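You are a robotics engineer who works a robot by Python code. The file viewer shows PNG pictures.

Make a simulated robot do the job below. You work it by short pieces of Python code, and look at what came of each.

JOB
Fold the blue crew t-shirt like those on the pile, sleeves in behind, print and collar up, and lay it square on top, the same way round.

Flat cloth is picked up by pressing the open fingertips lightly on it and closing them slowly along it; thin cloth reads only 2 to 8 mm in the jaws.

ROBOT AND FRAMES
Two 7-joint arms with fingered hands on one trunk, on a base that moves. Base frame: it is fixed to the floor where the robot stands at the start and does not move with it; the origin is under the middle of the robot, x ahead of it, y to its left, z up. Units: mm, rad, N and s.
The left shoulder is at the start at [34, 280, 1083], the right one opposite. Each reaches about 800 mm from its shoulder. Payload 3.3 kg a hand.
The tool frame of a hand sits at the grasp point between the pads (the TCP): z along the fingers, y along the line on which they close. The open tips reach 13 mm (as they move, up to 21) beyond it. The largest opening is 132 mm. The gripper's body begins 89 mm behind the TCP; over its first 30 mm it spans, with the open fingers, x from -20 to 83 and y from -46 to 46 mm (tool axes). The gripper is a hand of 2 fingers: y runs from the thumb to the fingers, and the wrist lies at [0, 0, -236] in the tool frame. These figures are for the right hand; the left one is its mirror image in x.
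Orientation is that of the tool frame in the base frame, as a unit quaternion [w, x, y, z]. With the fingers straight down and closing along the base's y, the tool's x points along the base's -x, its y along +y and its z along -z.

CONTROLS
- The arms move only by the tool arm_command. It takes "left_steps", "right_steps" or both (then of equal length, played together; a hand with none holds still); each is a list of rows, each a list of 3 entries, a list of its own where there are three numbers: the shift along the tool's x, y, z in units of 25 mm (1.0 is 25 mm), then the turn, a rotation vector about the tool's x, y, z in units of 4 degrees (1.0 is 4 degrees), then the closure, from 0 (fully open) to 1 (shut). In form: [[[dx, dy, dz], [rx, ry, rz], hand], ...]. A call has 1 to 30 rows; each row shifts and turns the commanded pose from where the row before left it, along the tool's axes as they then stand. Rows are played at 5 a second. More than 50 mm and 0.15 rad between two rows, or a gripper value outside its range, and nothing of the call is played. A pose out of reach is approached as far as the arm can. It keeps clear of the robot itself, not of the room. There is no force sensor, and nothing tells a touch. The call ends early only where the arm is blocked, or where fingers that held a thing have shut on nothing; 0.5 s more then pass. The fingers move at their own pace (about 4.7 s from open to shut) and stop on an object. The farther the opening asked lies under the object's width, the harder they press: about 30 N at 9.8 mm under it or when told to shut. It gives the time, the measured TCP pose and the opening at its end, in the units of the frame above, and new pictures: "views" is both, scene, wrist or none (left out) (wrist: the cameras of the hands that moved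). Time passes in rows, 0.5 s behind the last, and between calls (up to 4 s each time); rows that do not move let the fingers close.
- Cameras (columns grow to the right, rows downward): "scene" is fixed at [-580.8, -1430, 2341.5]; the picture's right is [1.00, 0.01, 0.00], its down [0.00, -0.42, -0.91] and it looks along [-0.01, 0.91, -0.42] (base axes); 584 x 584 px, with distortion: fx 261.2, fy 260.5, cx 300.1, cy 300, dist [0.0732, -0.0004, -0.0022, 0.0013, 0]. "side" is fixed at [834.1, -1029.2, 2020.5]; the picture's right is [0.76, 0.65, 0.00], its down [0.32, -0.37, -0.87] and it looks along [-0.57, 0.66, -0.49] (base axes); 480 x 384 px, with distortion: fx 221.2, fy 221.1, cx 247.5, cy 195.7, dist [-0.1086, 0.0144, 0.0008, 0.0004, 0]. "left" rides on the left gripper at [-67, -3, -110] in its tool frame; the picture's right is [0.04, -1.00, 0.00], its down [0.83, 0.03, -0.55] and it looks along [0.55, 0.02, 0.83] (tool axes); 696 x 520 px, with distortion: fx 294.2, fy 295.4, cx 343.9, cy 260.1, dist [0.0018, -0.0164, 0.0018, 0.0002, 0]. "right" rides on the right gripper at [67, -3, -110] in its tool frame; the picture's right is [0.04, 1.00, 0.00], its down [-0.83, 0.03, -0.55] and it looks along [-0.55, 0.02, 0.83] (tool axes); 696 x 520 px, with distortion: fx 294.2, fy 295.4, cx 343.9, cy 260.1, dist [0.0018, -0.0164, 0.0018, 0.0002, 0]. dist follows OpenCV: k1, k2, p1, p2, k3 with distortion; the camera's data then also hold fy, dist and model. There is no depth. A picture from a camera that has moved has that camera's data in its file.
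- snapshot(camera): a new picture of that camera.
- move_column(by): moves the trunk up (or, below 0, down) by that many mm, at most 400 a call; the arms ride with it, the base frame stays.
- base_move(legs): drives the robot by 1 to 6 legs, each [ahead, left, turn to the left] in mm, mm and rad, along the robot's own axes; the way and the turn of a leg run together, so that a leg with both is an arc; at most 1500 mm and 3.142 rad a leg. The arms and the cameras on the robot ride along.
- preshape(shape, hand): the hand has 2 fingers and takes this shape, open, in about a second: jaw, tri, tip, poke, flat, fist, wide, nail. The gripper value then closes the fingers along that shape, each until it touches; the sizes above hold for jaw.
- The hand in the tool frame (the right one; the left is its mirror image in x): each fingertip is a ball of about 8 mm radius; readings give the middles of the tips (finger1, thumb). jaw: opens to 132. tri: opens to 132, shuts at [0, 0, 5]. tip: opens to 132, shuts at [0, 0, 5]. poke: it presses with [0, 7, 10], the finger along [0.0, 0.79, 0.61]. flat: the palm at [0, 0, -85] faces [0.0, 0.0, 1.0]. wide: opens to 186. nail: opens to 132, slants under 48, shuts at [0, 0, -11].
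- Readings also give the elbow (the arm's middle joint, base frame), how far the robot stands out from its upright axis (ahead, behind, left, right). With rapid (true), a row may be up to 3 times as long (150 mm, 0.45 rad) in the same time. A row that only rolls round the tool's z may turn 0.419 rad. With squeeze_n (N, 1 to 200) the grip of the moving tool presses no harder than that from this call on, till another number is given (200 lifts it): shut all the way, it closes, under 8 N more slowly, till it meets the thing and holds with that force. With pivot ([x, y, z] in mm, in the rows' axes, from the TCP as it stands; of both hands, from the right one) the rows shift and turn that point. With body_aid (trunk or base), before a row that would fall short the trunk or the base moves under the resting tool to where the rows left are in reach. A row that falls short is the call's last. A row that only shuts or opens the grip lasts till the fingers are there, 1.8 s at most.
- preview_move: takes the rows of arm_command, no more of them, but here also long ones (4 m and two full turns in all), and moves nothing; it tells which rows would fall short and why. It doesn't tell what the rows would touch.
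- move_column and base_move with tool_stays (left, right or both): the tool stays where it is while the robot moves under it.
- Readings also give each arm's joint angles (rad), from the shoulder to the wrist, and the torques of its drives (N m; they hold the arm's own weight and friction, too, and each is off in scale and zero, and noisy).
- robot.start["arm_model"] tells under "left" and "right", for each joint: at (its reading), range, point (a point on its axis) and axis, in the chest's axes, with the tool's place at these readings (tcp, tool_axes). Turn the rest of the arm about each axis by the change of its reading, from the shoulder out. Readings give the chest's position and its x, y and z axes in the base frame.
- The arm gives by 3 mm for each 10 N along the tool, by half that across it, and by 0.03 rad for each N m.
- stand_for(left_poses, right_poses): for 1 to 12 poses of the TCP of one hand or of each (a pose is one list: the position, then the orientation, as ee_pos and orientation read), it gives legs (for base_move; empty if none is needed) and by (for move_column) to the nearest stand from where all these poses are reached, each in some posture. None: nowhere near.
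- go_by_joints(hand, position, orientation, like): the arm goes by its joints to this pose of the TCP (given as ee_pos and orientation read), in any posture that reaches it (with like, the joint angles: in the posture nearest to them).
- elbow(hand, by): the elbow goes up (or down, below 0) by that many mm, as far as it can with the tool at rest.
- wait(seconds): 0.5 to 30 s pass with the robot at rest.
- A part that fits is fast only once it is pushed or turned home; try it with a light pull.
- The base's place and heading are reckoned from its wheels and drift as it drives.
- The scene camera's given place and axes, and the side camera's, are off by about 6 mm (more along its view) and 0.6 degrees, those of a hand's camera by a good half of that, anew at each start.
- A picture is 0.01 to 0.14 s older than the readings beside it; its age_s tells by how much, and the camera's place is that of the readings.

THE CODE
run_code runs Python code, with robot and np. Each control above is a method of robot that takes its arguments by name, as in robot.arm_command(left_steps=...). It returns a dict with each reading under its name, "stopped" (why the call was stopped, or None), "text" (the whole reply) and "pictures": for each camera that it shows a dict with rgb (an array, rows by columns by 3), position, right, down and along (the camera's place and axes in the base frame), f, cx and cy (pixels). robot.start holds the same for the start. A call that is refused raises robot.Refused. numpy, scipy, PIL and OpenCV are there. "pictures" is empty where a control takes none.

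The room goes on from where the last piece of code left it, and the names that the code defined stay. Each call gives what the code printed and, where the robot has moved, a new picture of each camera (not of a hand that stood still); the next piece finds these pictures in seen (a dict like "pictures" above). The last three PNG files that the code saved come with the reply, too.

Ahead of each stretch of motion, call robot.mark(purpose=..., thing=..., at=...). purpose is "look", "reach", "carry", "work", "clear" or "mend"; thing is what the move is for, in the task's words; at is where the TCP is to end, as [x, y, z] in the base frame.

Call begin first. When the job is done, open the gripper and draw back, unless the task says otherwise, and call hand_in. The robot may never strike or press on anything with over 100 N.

Request:
begin()

```text
The code runs in /workdir/runs/start0.
t: 0.0
left_ee_pos: [344.1, 42.8, 1083.6]
left_orientation: [-0.002, 0.0, 1.0, 0.001]
left_grip_width: 132.0
left_shape: jaw
left_fingertips: [[-0.2, 73.5, 5.7], [0.1, -74.5, 5.2]]
left_joint angles: [2.772, -0.218, -2.122, 1.236, -1.286, 1.297, -1.833]
left_joint torques: [8.2, 6.31, 1.59, -3.69, -0.01, 0.08, -0.09]
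left_elbow: [166.0, 194.0, 1329.0]
right_ee_pos: [322.1, -254.1, 1062.7]
right_orientation: [0.0, 0.001, 1.0, 0.0]
right_grip_width: 132.0
right_shape: jaw
right_fingertips: [[0.0, 74.0, 4.7], [0.0, -73.5, 5.6]]
right_joint angles: [2.855, 0.457, -2.161, 1.852, -1.403, 1.014, 1.147]
right_joint torques: [5.83, -1.76, 2.54, -5.14, 0.01, -0.04, 0.01]
right_elbow: [143.0, -388.0, 1332.0]
trunk travel left (down, up): [-365.0, 396.0]
robot x, y, heading: [0.5, -1.7, 0.001]
stands out: [440.0, 280.0, 340.0, 460.0]
chest position: [17.7, -1.3, 1083.0]
chest axes: [[0.9974, 0.0001, -0.0716], [0.0, 1.0, 0.0012], [0.0716, -0.0012, 0.9974]]
at 0 s; pictures: scene, right, left, side
```

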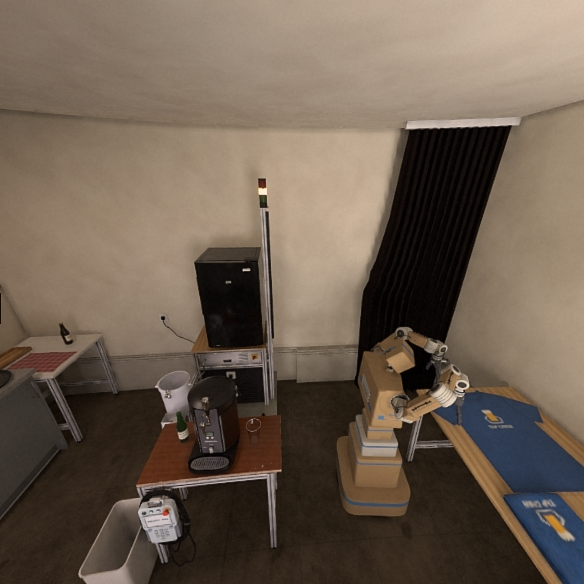

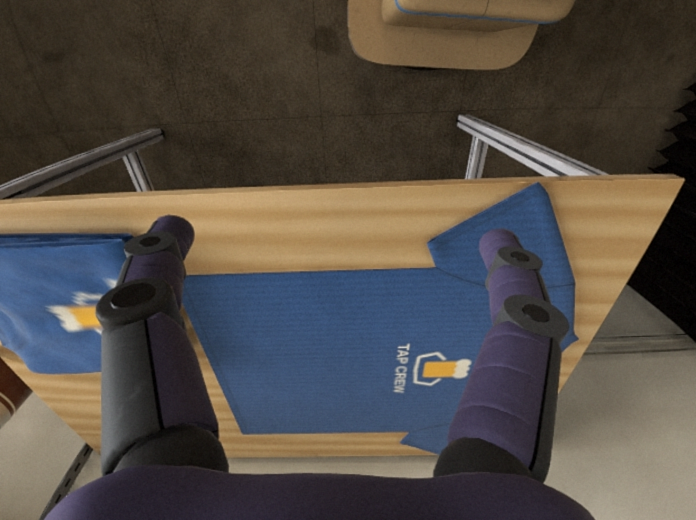

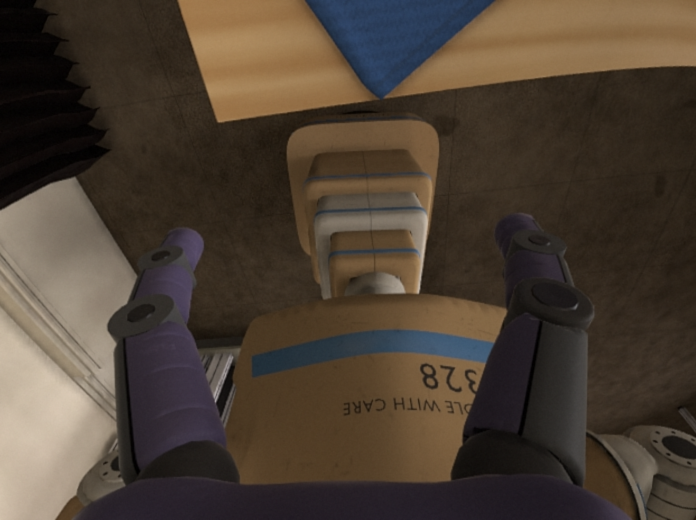

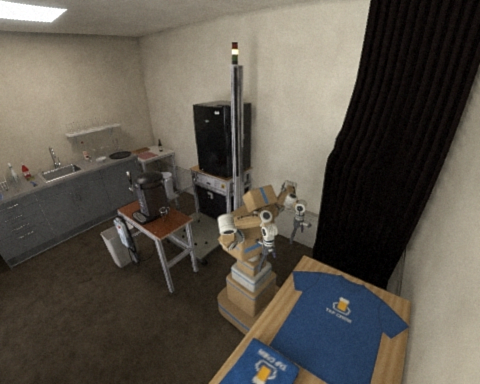

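```python
import pickle, cv2
from PIL import Image
S=robot.start
print(S.keys())
print(S['text'][:3000] if 'text' in S else '')
for k,p in S['pictures'].items():
    print(k,{a:(b if a!='rgb' else b.shape) for a,b in p.items()})
print(S['arm_model'])
P=S['pictures']
def save(img,name,box=None,s=3):
    if box: img=img[box[1]:box[3],box[0]:box[2]]
    Image.fromarray(cv2.resize(np.ascontiguousarray(img),None,fx=s,fy=s,interpolation=cv2.INTER_CUBIC)).save(name)
save(P['scene']['rgb'],'a.png',(400,360,584,584),5)
save(P['side']['rgb'],'b.png',(190,230,430,384),5)
save(P['right']['rgb'],'c.png',None,2)
```

```text
dict_keys(['stopped', 'text', 't', 'left_ee_pos', 'left_orientation', 'left_grip_width', 'left_shape', 'left_fingertips', 'left_joint angles', 'left_joint torques', 'left_elbow', 'right_ee_pos', 'right_orientation', 'right_grip_width', 'right_shape', 'right_fingertips', 'right_joint angles', 'right_joint torques', 'right_elbow', 'trunk travel left (down, up)', 'robot x, y, heading', 'stands out', 'chest position', 'chest axes', 'pictures', 'arm_model'])
t: 0.0
left_ee_pos: [344.1, 42.8, 1083.6]
left_orientation: [-0.002, 0.0, 1.0, 0.001]
left_grip_width: 132.0
left_shape: jaw
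left_fingertips: [[-0.2, 73.5, 5.7], [0.1, -74.5, 5.2]]
left_joint angles: [2.772, -0.218, -2.122, 1.236, -1.286, 1.297, -1.833]
left_joint torques: [8.2, 6.31, 1.59, -3.69, -0.01, 0.08, -0.09]
left_elbow: [166.0, 194.0, 1329.0]
right_ee_pos: [322.1, -254.1, 1062.7]
right_orientation: [0.0, 0.001, 1.0, 0.0]
right_grip_width: 132.0
right_shape: jaw
right_fingertips: [[0.0, 74.0, 4.7], [0.0, -73.5, 5.6]]
right_joint angles: [2.855, 0.457, -2.161, 1.852, -1.403, 1.014, 1.147]
right_joint torques: [5.83, -1.76, 2.54, -5.14, 0.01, -0.04, 0.01]
right_elbow: [143.0, -388.0, 1332.0]
trunk travel left (down, up): [-365.0, 396.0]
robot x, y, heading: [0.5, -1.7, 0.001]
stands out: [440.0, 280.0, 340.0, 460.0]
chest position: [17.7, -1.3, 1083.0]
chest axes: [[0.9974, 0.0001, -0.0716], [0.0, 1.0, 0.0012], [0.0716, -0.0012, 0.9974]]
scene {'position': array([ -580.8, -1430. ,  2341.5]), 'right': array([1.    , 0.0097, 0.    ]), 'down': array([ 0.0041, -0.4202, -0.9074]), 'along': array([-0.0088,  0.9074, -0.4202]), 'f': 261.2, 'cx': 300.1, 'cy': 300.0, 'fy': 260.5, 'dist': array([ 0.0732, -0.0004, -0.0022,  0.0013,  0.    ]), 'model': 'radial', 'age_s': 0.043, 'rgb': (584, 584, 3)}
right {'position': array([ 255.6, -256.6, 1171.9]), 'right': array([-0.0391,  0.9993,  0.0031]), 'down': array([0.8332, 0.0309, 0.552 ]), 'along': array([ 0.5515,  0.0242, -0.8338]), 'f': 294.2, 'cx': 343.9, 'cy': 260.1, 'fy': 295.4, 'dist': array([ 0.0018, -0.0164,  0.0018,  0.0002,  0.    ]), 'model': 'radial', 'age_s': 0.023, 'rgb': (520, 696, 3)}
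left {'position': array([ 411.6,   39.2, 1193.8]), 'right': array([-0.0395, -0.9992, -0.0041]), 'down': array([-0.8308,  0.0306,  0.5558]), 'along': array([-0.5552,  0.0254, -0.8313]), 'f': 294.2, 'cx': 343.9, 'cy': 260.1, 'fy': 295.4, 'dist': array([ 0.0018, -0.0164,  0.0018,  0.0002,  0.    ]), 'model': 'radial', 'age_s': 0.028, 'rgb': (520, 696, 3)}
side {'position': array([  834.1, -1029.2,  2020.5]), 'right': array([0.7588, 0.6514, 0.    ]), 'down': array([ 0.3181, -0.3705, -0.8726]), 'along': array([-0.5684,  0.6621, -0.4883]), 'f': 221.2, 'cx': 247.5, 'cy': 195.7, 'fy': 221.1, 'dist': array([-0.1086,  0.0144,  0.0008,  0.0004,  0.    ]), 'model': 'radial', 'age_s': 0.021, 'rgb': (384, 480, 3)}
{'left': {'at': [2.77158, -0.21782, -2.12267, 1.23552, -1.28613, 1.29678, -1.83329], 'range': [[-1.15192, 2.96706], [-0.40143, 2.56563], [-2.56563, 2.56563], [0.03491, 2.51327], [-1.46608, 1.46608], [-2.00713, 2.00713], [-3.00197, 3.00197]], 'point': [[16.6, 215.5, 0.5], [16.6, 281.5, 0.4], [47.2, 262.7, 80.1], [130.6, 195.4, 255.7], [238.0, 27.8, 275.8], [305.0, 45.5, 261.4], [309.0, 45.5, 206.5]], 'axis': [[-0.0001, -1.0, 0.0012], [-0.9334, 0.0005, 0.3588], [-0.3503, 0.215, -0.9116], [0.8355, 0.5116, -0.2004], [-0.1915, -0.0707, -0.9789], [-0.2596, 0.9655, -0.019], [-0.0718, 0.0003, 0.9974]], 'slides': [False, False, False, False, False, False, False], 'tcp': [322.0, 45.5, 25.6], 'tool_axes': [[-0.9974, -0.0009, -0.0718], [-0.0008, 1.0, -0.0003], [0.0718, -0.0003, -0.9974]]}, 'right': {'at': [2.85536, 0.4578, -2.16054, 1.85127, -1.40255, 1.01404, 1.14668], 'range': [[-1.15192, 2.96706], [-0.40143, 2.56563], [-2.56563, 2.56563], [0.03491, 2.51327], [-1.46608, 1.46608], [-2.00713, 2.00713], [-3.00197, 3.00197]], 'point': [[16.6, -212.9, 1.0], [16.6, -278.9, 1.1], [38.5, -317.4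, 76.4], [107.5, -386.2, 257.6], [226.8, -226.3, 272.8], [284.1, -251.2, 239.5], [288.1, -251.3, 184.7]], 'axis': [[-0.0001, -1.0, 0.0012], [0.9602, -0.0004, -0.2793], [0.2505, -0.4409, 0.8619], [-0.7293, 0.4995, 0.4675], [0.417, -0.2172, 0.8826], [0.4126, 0.9104, 0.0291], [0.074, -0.0016, -0.9973]], 'slides': [False, False, False, False, False, False, False], 'tcp': [301.6, -251.6, 3.8], 'tool_axes': [[-0.9973, 0.0024, -0.074], [0.0025, 1.0, -0.0014], [0.074, -0.0016, -0.9973]]}}
at 0 s; pictures: a.png, b.png, c.png
```

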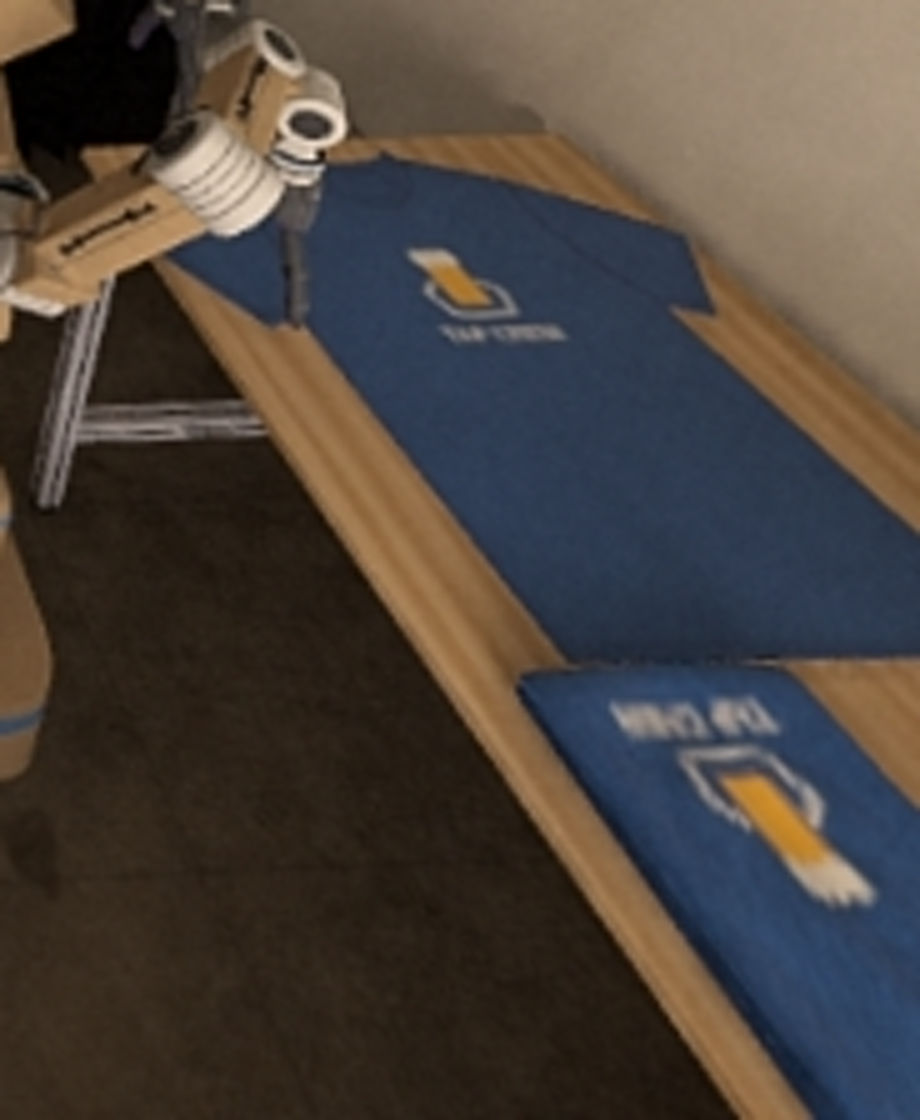

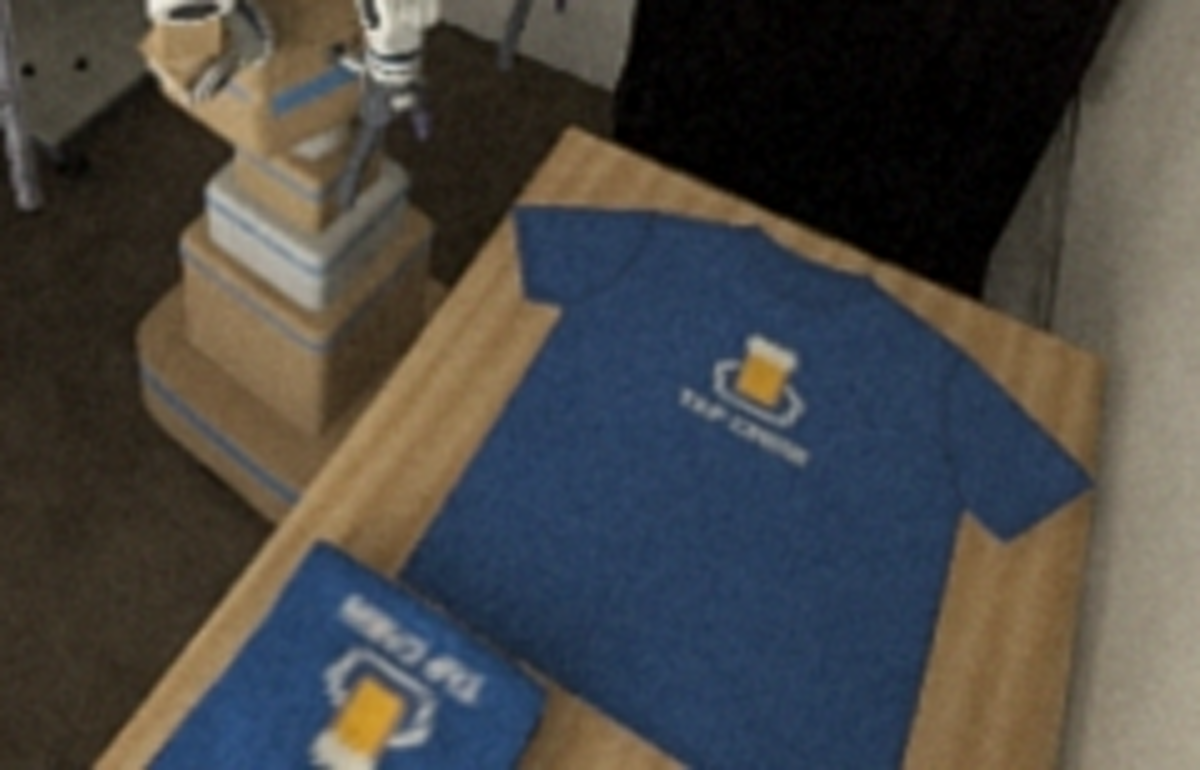

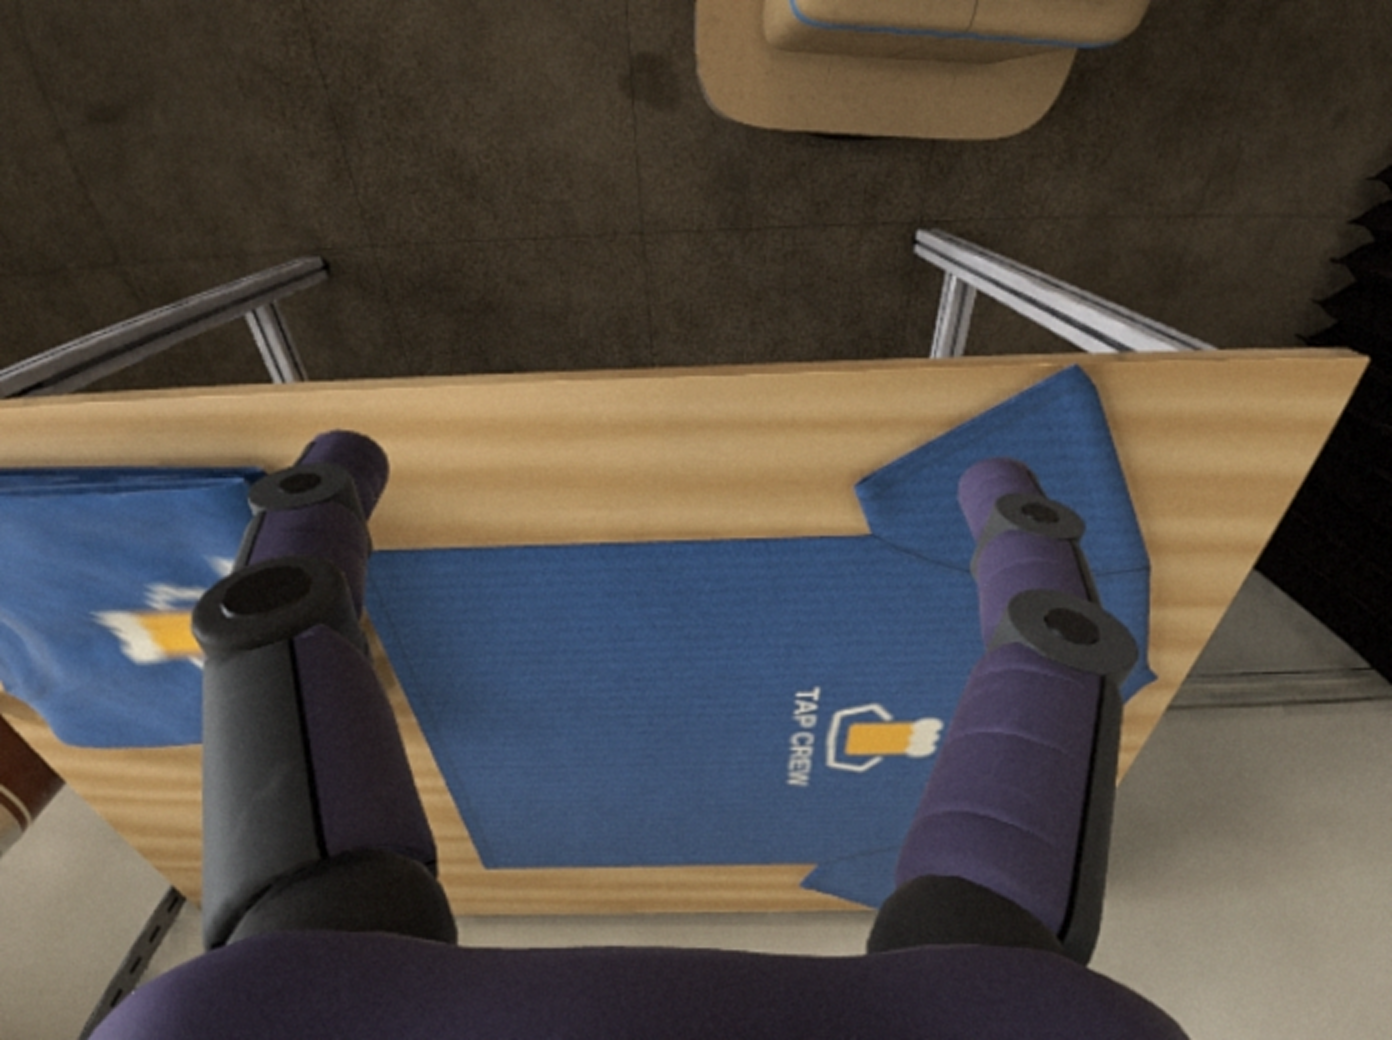

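```python
def K(p): return np.array([[p['f'],0,p['cx']],[0,p.get('fy',p['f']),p['cy']],[0,0,1.]])
def Rm(p): return np.array([p['right'],p['down'],p['along']])
def ray(p,u,v):
    q=cv2.undistortPointsIter(np.array([[[u,v]]],float),K(p),np.array(p['dist'],float),None,None,(3,100,1e-9))[0,0]
    d=Rm(p).T@np.array([q[0],q[1],1.]); return d/np.linalg.norm(d)
def onz(p,u,v,z):
    d=ray(p,u,v); return p['position']+d*(z-p['position'][2])/d[2]
def proj(p,X):
    X=np.atleast_2d(np.array(X,float)); c=(X-p['position'])@Rm(p).T
    uv,_=cv2.projectPoints(c.reshape(-1,1,3),np.zeros(3),np.zeros(3),K(p),np.array(p['dist'],float))
    return uv[:,0,:]
def tri(obs):
    A=np.zeros((3,3));b=np.zeros(3)
    for p,u,v in obs:
        d=ray(p,u,v);M=np.eye(3)-np.outer(d,d);A+=M;b+=M@p['position']
    X=np.linalg.solve(A,b)
    return X.round(1),[ (proj(p,X)[0]-[u,v]).round(1).tolist() for p,u,v in obs]
sc=lambda u,v:(P['scene'],400+(u+.5)/5-.5,360+(v+.5)/5-.5)
sd=lambda u,v:(P['side'],190+(u+.5)/5-.5,230+(v+.5)/5-.5)
rr=lambda u,v:(P['right'],(u+.5)/2-.5,(v+.5)/2-.5)
ll=lambda u,v:(P['left'],u,v)
print('table corner',tri([sd(571,127),rr(1368,355),ll(217,122),sc(82,148)]))
print('table corner',tri([rr(1368,355),ll(217,122)]))
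print('sleeve tip',tri([sd(515,208),rr(1077,365),ll(381,98)]))
print('sleeve tip',tri([rr(1077,365),ll(381,98)]))
print('sleeve low',tri([sd(525,298),rr(855,486)]))
print('armpit',tri([sd(560,307),rr(871,534)]))
print('far sleeve low',tri([sd(1005,542),rr(802,885),sc(717,316)]))
print('far armpit',tri([sd(965,511),rr(817,865),sc(672,308)]))
print('collar near',tri([sd(757,226),rr(1157,678)]))
print('pile corner',tri([sd(318,541),sc(520,680)]))
```

```text
table corner (array([348.5, 216.5, 782.2]), [[0.3, 0.1], [2.0, -6.6], [-5.9, 6.5], [2.1, 1.0]])
table corner (array([355.9, 202.6, 794.8]), [[-1.5, 1.0], [-0.4, 1.5]])
sleeve tip (array([ 3.728e+02, -7.000e-01,  8.026e+02]), [[0.2, 0.2], [-0.9, 1.7], [-0.6, 3.4]])
sleeve tip (array([ 3.737e+02, -2.000e-01,  8.004e+02]), [[-1.7, 1.8], [-1.1, 2.5]])
sleeve low (array([ 462.6, -127.8,  807.4]), [[-0.0, 0.0], [0.1, 0.1]])
armpit (array([ 504.5, -107.8,  804.8]), [[0.1, -0.1], [-0.6, -0.4]])
far sleeve low (array([1045.6,  -71.8,  799.9]), [[-1.1, -1.4], [3.0, -1.4], [3.3, 1.5]])
far armpit (array([999.3, -60.2, 798.1]), [[-0.9, -1.2], [2.9, -1.4], [2.9, 1.4]])
collar near (array([654.7, 189.6, 802.8]), [[0.1, -0.3], [-1.2, -0.5]])
pile corner (array([ 457.7, -540.7,  813.8]), [[0.4, -1.0], [0.8, 1.3]])
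at 0 s; pictures: none, as the robot has not moved
```

```python
def ortho(p,z,xr=(300,1200),yr=(-1100,300),s=1.0,grid=True):
    # picture: up = +x, left = +y (as robot sees)
    xs=np.arange(xr[1],xr[0],-1/s); ys=np.arange(yr[1],yr[0],-1/s)
    Y,X=np.meshgrid(ys,xs)
    pts=np.stack([X,Y,np.full_like(X,z)],-1).reshape(-1,3)
    c=(pts-p['position'])@Rm(p).T
    x=c[:,0]/c[:,2];y=c[:,1]/c[:,2];r2=x*x+y*y
    k1,k2,p1,p2,k3=p['dist']
    f=1+k1*r2+k2*r2**2
    u=p['f']*(x*f+2*p1*x*y+p2*(r2+2*x*x))+p['cx']; v=p.get('fy',p['f'])*(y*f+p1*(r2+2*y*y)+2*p2*x*y)+p['cy']
    bad=(c[:,2]<=0)|(r2>3.2); u[bad]=-10;v[bad]=-10
    im=cv2.remap(np.ascontiguousarray(p['rgb']),u.reshape(X.shape).astype(np.float32),v.reshape(X.shape).astype(np.float32),cv2.INTER_CUBIC)
    if grid:
        ov=im.copy()
        for gx in range(int(np.ceil(xr[0]/100))*100,xr[1]+1,100):
            r=int(round((xr[1]-gx)*s)); cv2.line(ov,(0,r),(im.shape[1],r),(255,255,255),1); cv2.putText(im,str(gx),(2,r-2),0,0.45,(255,255,0),1); cv2.putText(ov,str(gx),(2,r-2),0,0.45,(255,255,0),1)
        for gy in range(int(np.ceil(yr[0]/100))*100,yr[1]+1,100):
            r=int(round((yr[1]-gy)*s)); cv2.line(ov,(r,0),(r,im.shape[0]),(255,255,255),1); cv2.putText(im,str(gy),(r+2,12),0,0.45,(255,255,0),1); cv2.putText(ov,str(gy),(r+2,12),0,0.45,(255,255,0),1)
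        im=cv2.addWeighted(im,0.75,ov,0.25,0)
    return im
def sv(im,n): Image.fromarray(im).save(n)
sv(ortho(P['right'],802),'a.png');sv(ortho(P['side'],802),'b.png');sv(ortho(P['scene'],802),'c.png')
```

```text
at 0 s; pictures: a.png, b.png, c.png
```

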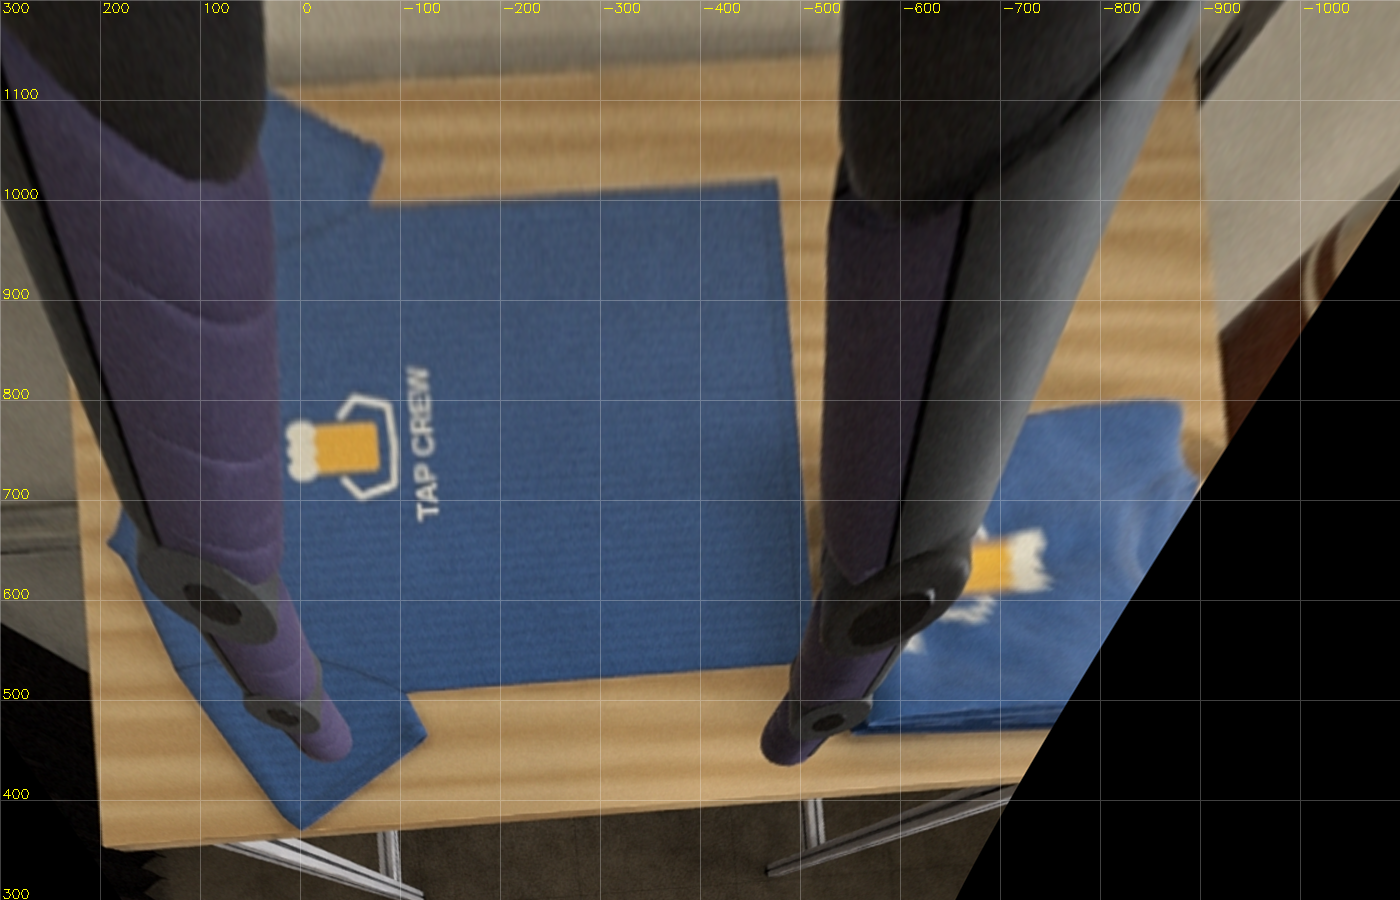

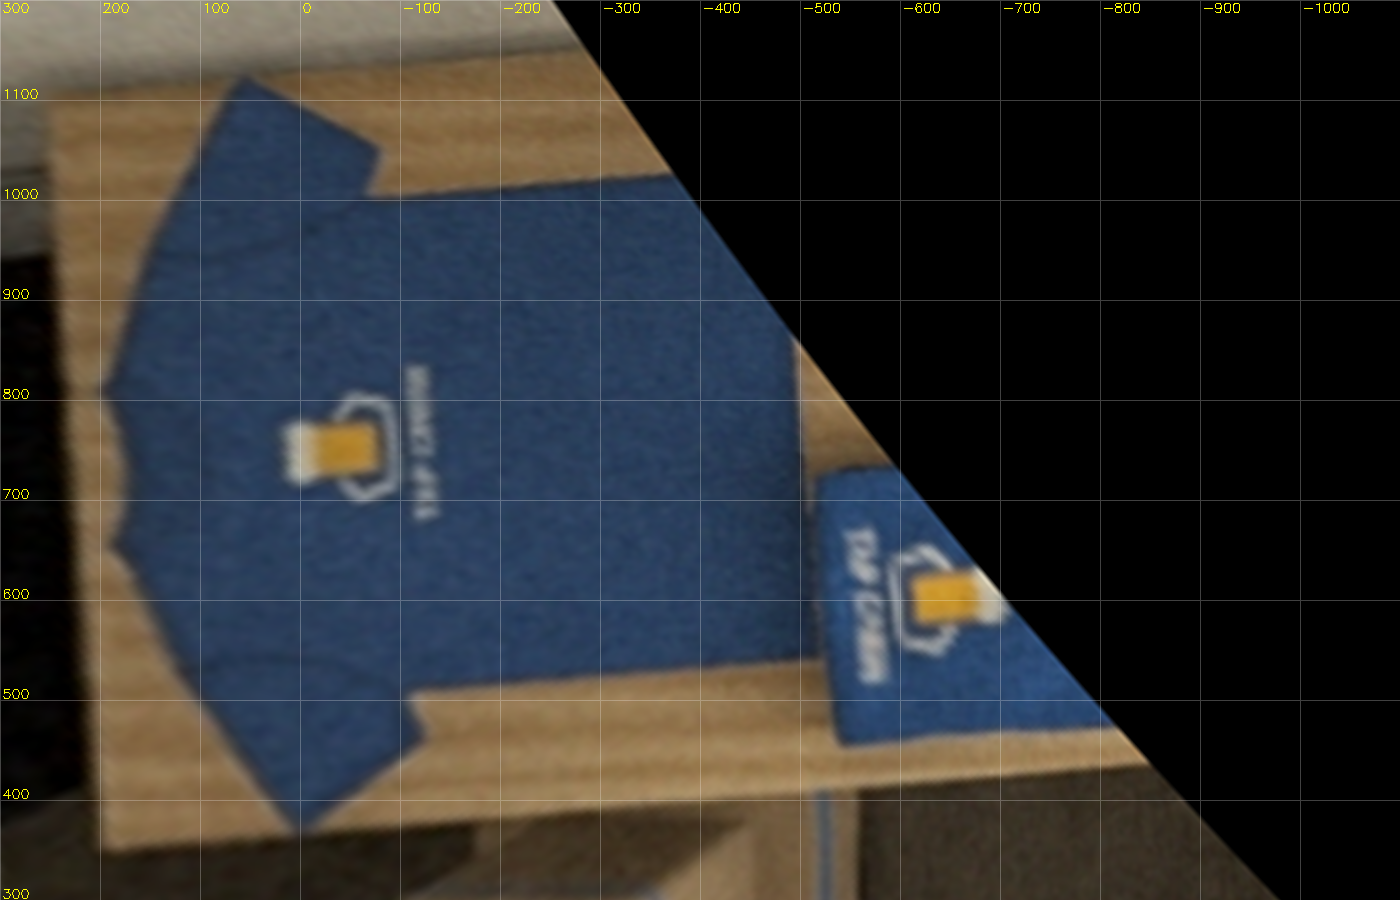

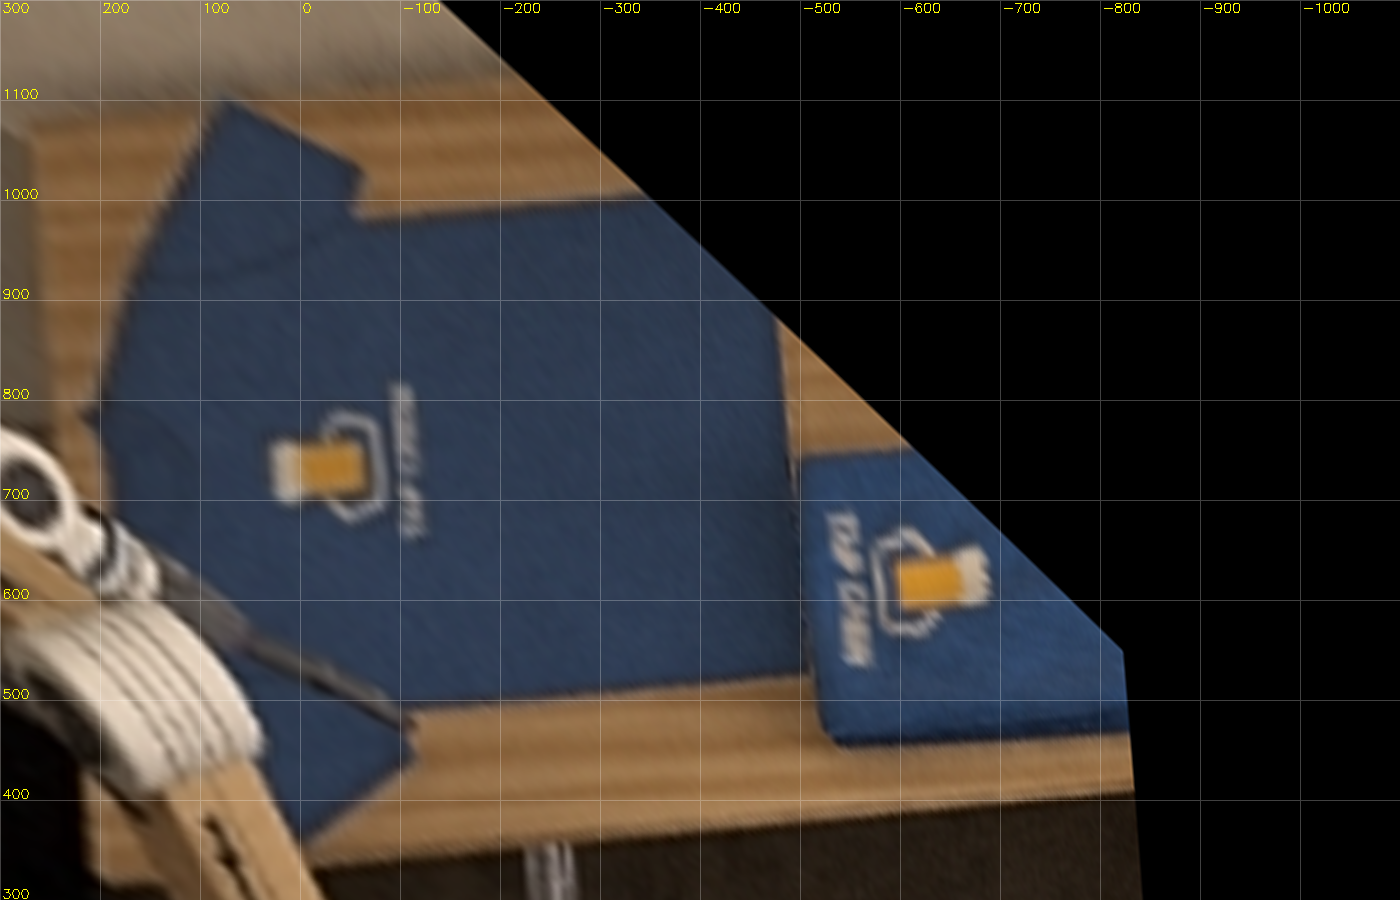

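```python
from scipy.spatial.transform import Rotation as Rot
def q2R(q): return Rot.from_quat([q[1],q[2],q[3],q[0]]).as_matrix()
def R2q(R):
    q=Rot.from_matrix(R).as_quat(); return [float(q[3]),float(q[0]),float(q[1]),float(q[2])]
R0=np.diag([-1.,1,-1])
def Rz(a): return Rot.from_euler('z',a,degrees=True).as_matrix()
def Ry(a): return Rot.from_euler('y',a,degrees=True).as_matrix()
def Rx(a): return Rot.from_euler('x',a,degrees=True).as_matrix()
Rg=Rz(94.3)@R0
for dx in [0,100,200,270,350]:
    r=robot.stand_for(left_poses=[[600+dx,140,815]+R2q(Rg)],right_poses=[[645+dx,-480,815]+R2q(Rg)])
    print(dx,r.get('text') if isinstance(r,dict) else r)
save(P['scene']['rgb'],'a.png',(320,310,500,530),5)
save(P['side']['rgb'],'b.png',(200,170,330,340),6)
save(P['left']['rgb'],'c.png',(200,60,520,420),3)
```

```text
0 legs: [[225.0, -150.0, 0.0]]
by: 0.0
100 legs: [[300.0, -300.0, 0.0]]
by: 0.0
200 legs: [[300.0, -300.0, 0.0]]
by: 0.0
270 legs: None
by: None
350 legs: None
by: None
at 0 s; pictures: scene, side, a.png, b.png, c.png
```

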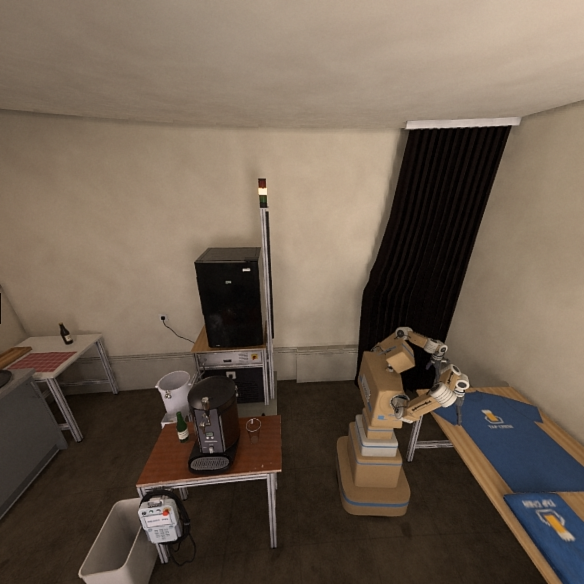

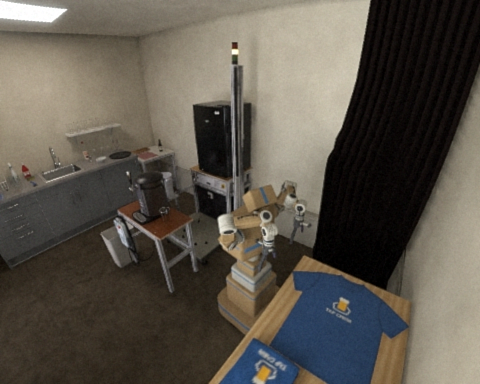

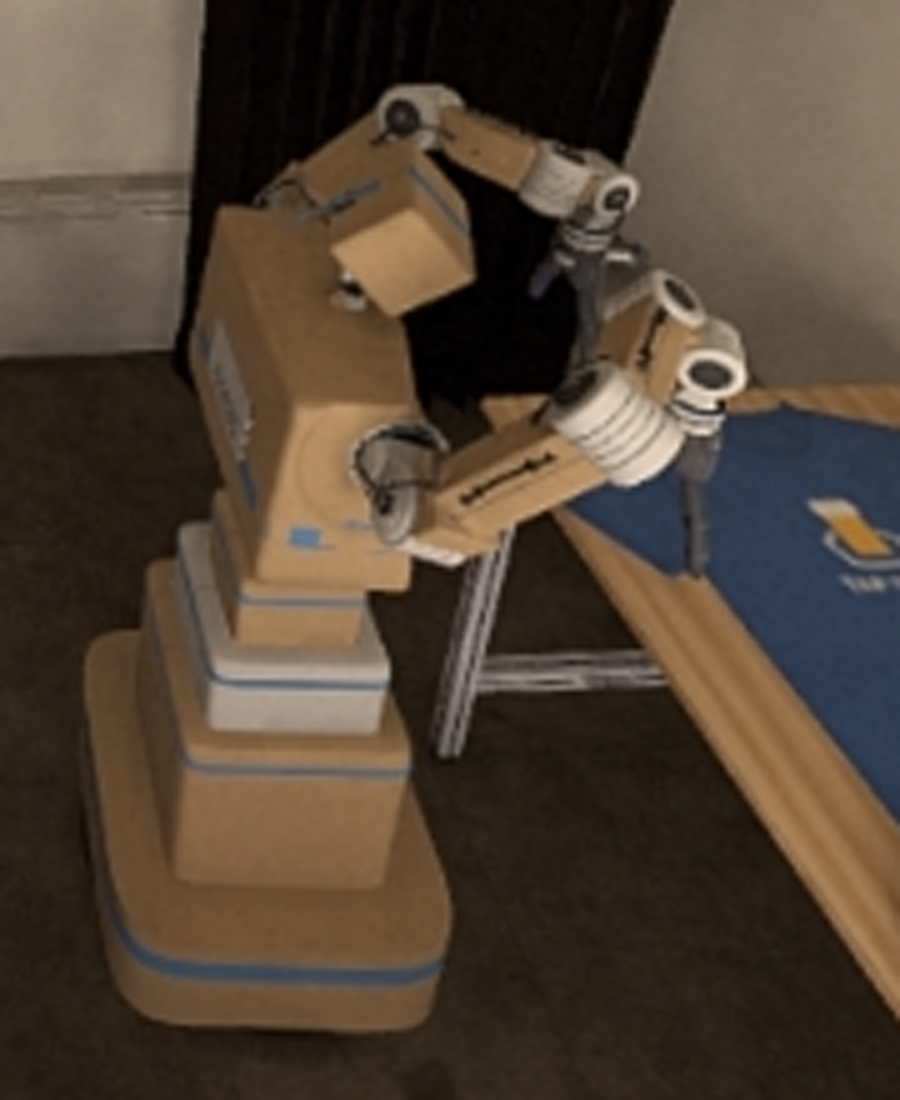

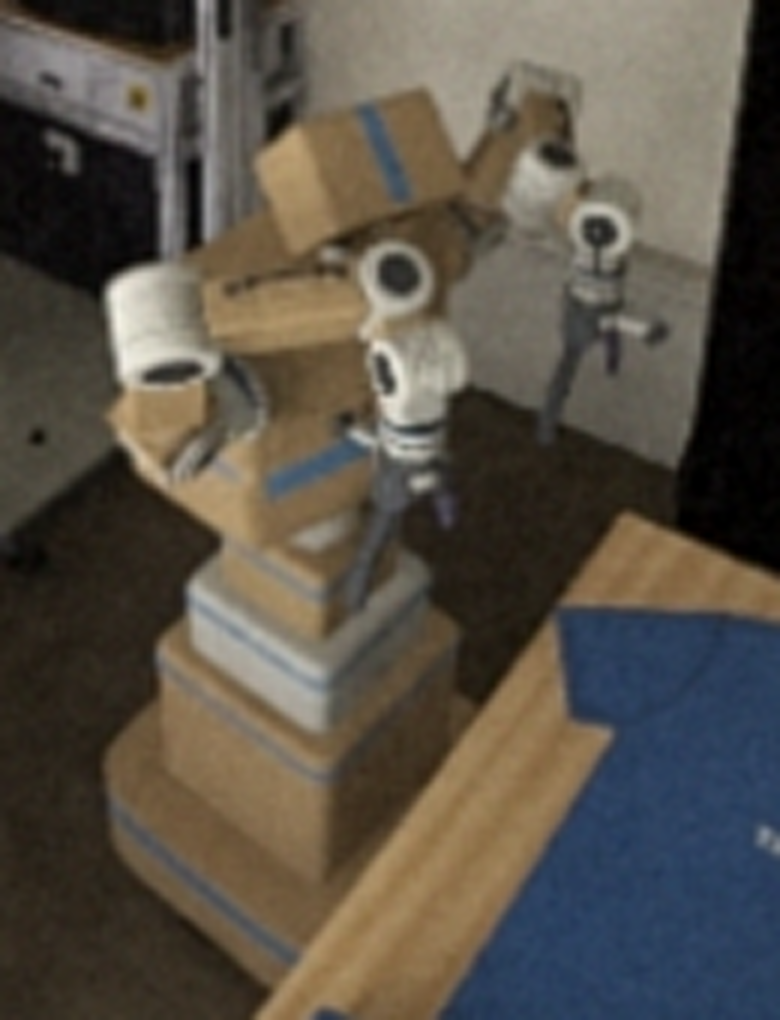

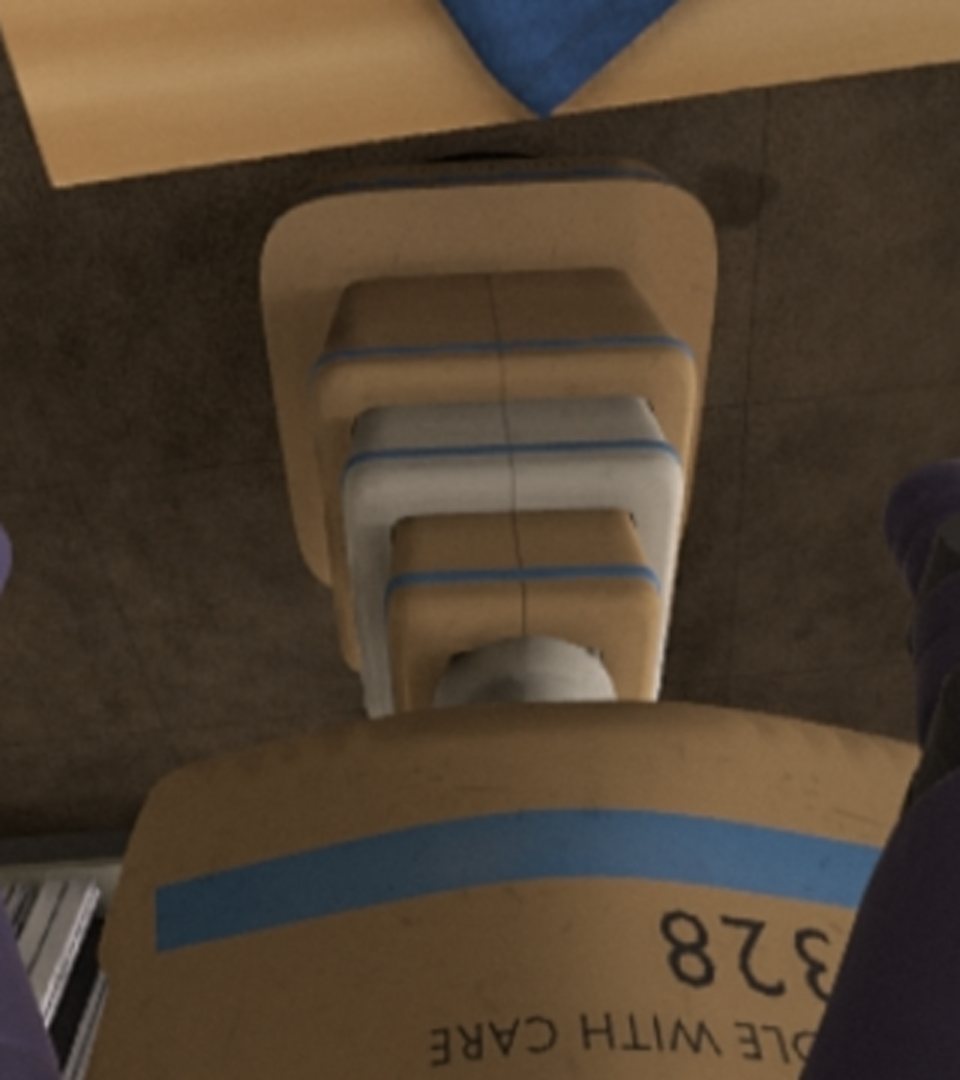

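```python
sc2=lambda u,v:(P['scene'],320+(u+.5)/5-.5,310+(v+.5)/5-.5)
sd2=lambda u,v:(P['side'],200+(u+.5)/6-.5,170+(v+.5)/6-.5)
ll2=lambda u,v:(P['left'],200+(u+.5)/3-.5,60+(v+.5)/3-.5)
print('top box stripe FR',tri([sc2(364,601),sd2(325,598),ll2(657,585)]))
print('grey stripe FR',tri([sc2(388,683),sd2(325,692),ll2(678,458)]))
print('low stripe FR',tri([sc2(410,772),sd2(328,778),ll2(692,355)]))
print('chest bottom FR',tri([sc2(408,588),sd2(250,545)]))
print('chest stripe end L/R')
print('leg feet',onz(P['right'],(925)/2,240/2,0),onz(P['right'],320/2,265/2,0), onz(*sc2(450,755),0))
AM=S['arm_model']
def fk(side,q):
    m=AM[side]; T=np.eye(4); pts=[]
    for i in range(7):
        a=np.array(m['axis'][i]);a/=np.linalg.norm(a);p=np.array(m['point'][i])
        pts.append(T[:3,:3]@p+T[:3,3])
        R=Rot.from_rotvec(a*(q[i]-m['at'][i])).as_matrix()
        Ti=np.eye(4);Ti[:3,:3]=R;Ti[:3,3]=p-R@p
        T=T@Ti
    return T[:3,:3]@np.array(m['tcp'])+T[:3,3],T[:3,:3]@np.array(m['tool_axes']).T,pts
C=np.array(S['chest axes']).T
for s in ['left','right']:
    p,R,pts=fk(s,S[s+'_joint angles']); print(C@p+S['chest position'],S[s+'_ee_pos'],(C@R).round(3))
    p,R,pts=fk(s,np.zeros(7)); print(p.round(),R.round(2),np.array(pts).round())
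```

```text
top box stripe FR (array([ 77.8, -86.1, 690. ]), [[2.1, 1.1], [-1.1, -0.3], [-6.0, 2.3]])
grey stripe FR (array([ 114.6, -123.8,  571.8]), [[2.2, 1.5], [-0.7, -0.5], [-4.9, 2.5]])
low stripe FR (array([ 149.6, -159.3,  447.5]), [[2.2, 0.7], [-0.8, 0.2], [-4.6, 3.4]])
chest bottom FR (array([  61.7, -196.9,  860. ]), [[0.1, 0.2], [0.1, -0.2]])
chest stripe end L/R
leg feet [403.85743542 185.7937085    0.        ] [ 487.51232445 -929.54173664    0.        ] [387.77926646 180.14934373   0.        ]
[ 340.41301796   44.04059398 1085.54248492] [344.1, 42.8, 1083.6] [[-1.    -0.     0.   ]
 [-0.     1.     0.001]
 [-0.     0.001 -1.   ]]
[  19.  281. -796.] [[ 0.  1.  0.]
 [ 1. -0. -0.]
 [-0.  0. -1.]] [[  17.  216.    0.]
 [  17.  282.    0.]
 [  17.  281.  -87.]
 [  46.  281. -291.]
 [  18.  281. -489.]
 [  18.  281. -560.]
 [  18.  281. -615.]]
[ 318.60465292 -253.07429357 1064.57715777] [322.1, -254.1, 1062.7] [[-1.     0.003  0.001]
 [ 0.003  1.    -0.002]
 [-0.001 -0.002 -1.   ]]
[  19. -280. -795.] [[ 0.  1.  0.]
 [ 1. -0. -0.]
 [-0.  0. -1.]] [[  17. -213.    1.]
 [  17. -279.    1.]
 [  17. -279.  -86.]
 [  46. -279. -290.]
 [  18. -279. -488.]
 [  18. -279. -559.]
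 [  18. -280. -614.]]
at 0 s; pictures: none, as the robot has not moved
```

```python
import time
TH=np.radians(4.3); O=np.array([353.,198.,0])
def setframe(o,th):
    global O,TH,EV,EU,RT
    O=np.array([o[0],o[1],0.]);TH=th
    EV=np.array([np.cos(TH),np.sin(TH),0]);EU=np.array([-np.sin(TH),np.cos(TH),0]);RT=np.array([EV,EU,[0,0,1.]]).T
setframe(O,TH)
def T2B(p): return O+RT@np.array(p,float)
def B2T(p): return RT.T@(np.array(p,float)-O)
def tcam(p):
    q=dict(p); q['position']=B2T(p['position'])
    for k in ['right','down','along']: q[k]=RT.T@p[k]
    return q
def tor(p,z,xr=(-50,800),yr=(-1200,50),s=1.1,grid=True): return ortho(tcam(p),z,xr,yr,s,grid)
for n,o in [('hem far corner',rr(486,867)),('hem near?',rr(372,551)),('armpit near',rr(871,534)),('armpit far',rr(817,865)),('collar near',rr(1157,678)),('shoulder near',rr(1151,567)),('sleeve tip',rr(1077,365)),('edge',rr(400,386)),('edge',rr(1300,357))]:
    print(n,B2T(onz(*o,802)).round())
print('pile far-left',[B2T(tri([sd(545,685),sc(785,668)])[0]).round(),tri([sd(545,685),sc(785,668)])[1]])
print('pile near-left',B2T(tri([sd(318,541),sc(522,676)])[0]).round())
print('pile mug corner',B2T(tri([sd(362,677),sc(762,772)])[0]).round(),tri([sd(362,677),sc(762,772)])[1])
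print('shirt mug',B2T(tri([sd(778,408),sc(490,302),rr(847,756)])[0]).round())
sv(tor(P['side'],802),'a.png');sv(tor(P['right'],802),'b.png')
```

```text
hem far corner [ 612. -721.  802.]
hem near? [ 132. -701.  802.]
armpit near [ 131. -314.  802.]
armpit far [ 623. -314.  802.]
collar near [303. -27. 802.]
shoulder near [171. -85. 802.]
sleeve tip [   3. -199.  802.]
edge [   1. -639.  802.]
edge [  1. -51. 802.]
pile far-left [array([ 312., -740.,  825.]), [[0.4, -1.0], [0.9, 1.2]]]
pile near-left [  50. -745.  819.]
pile mug corner [ 171. -847.  864.] [[0.6, -1.4], [1.4, 1.9]]
shirt mug [ 402. -293.  798.]
at 0 s; pictures: a.png, b.png
```

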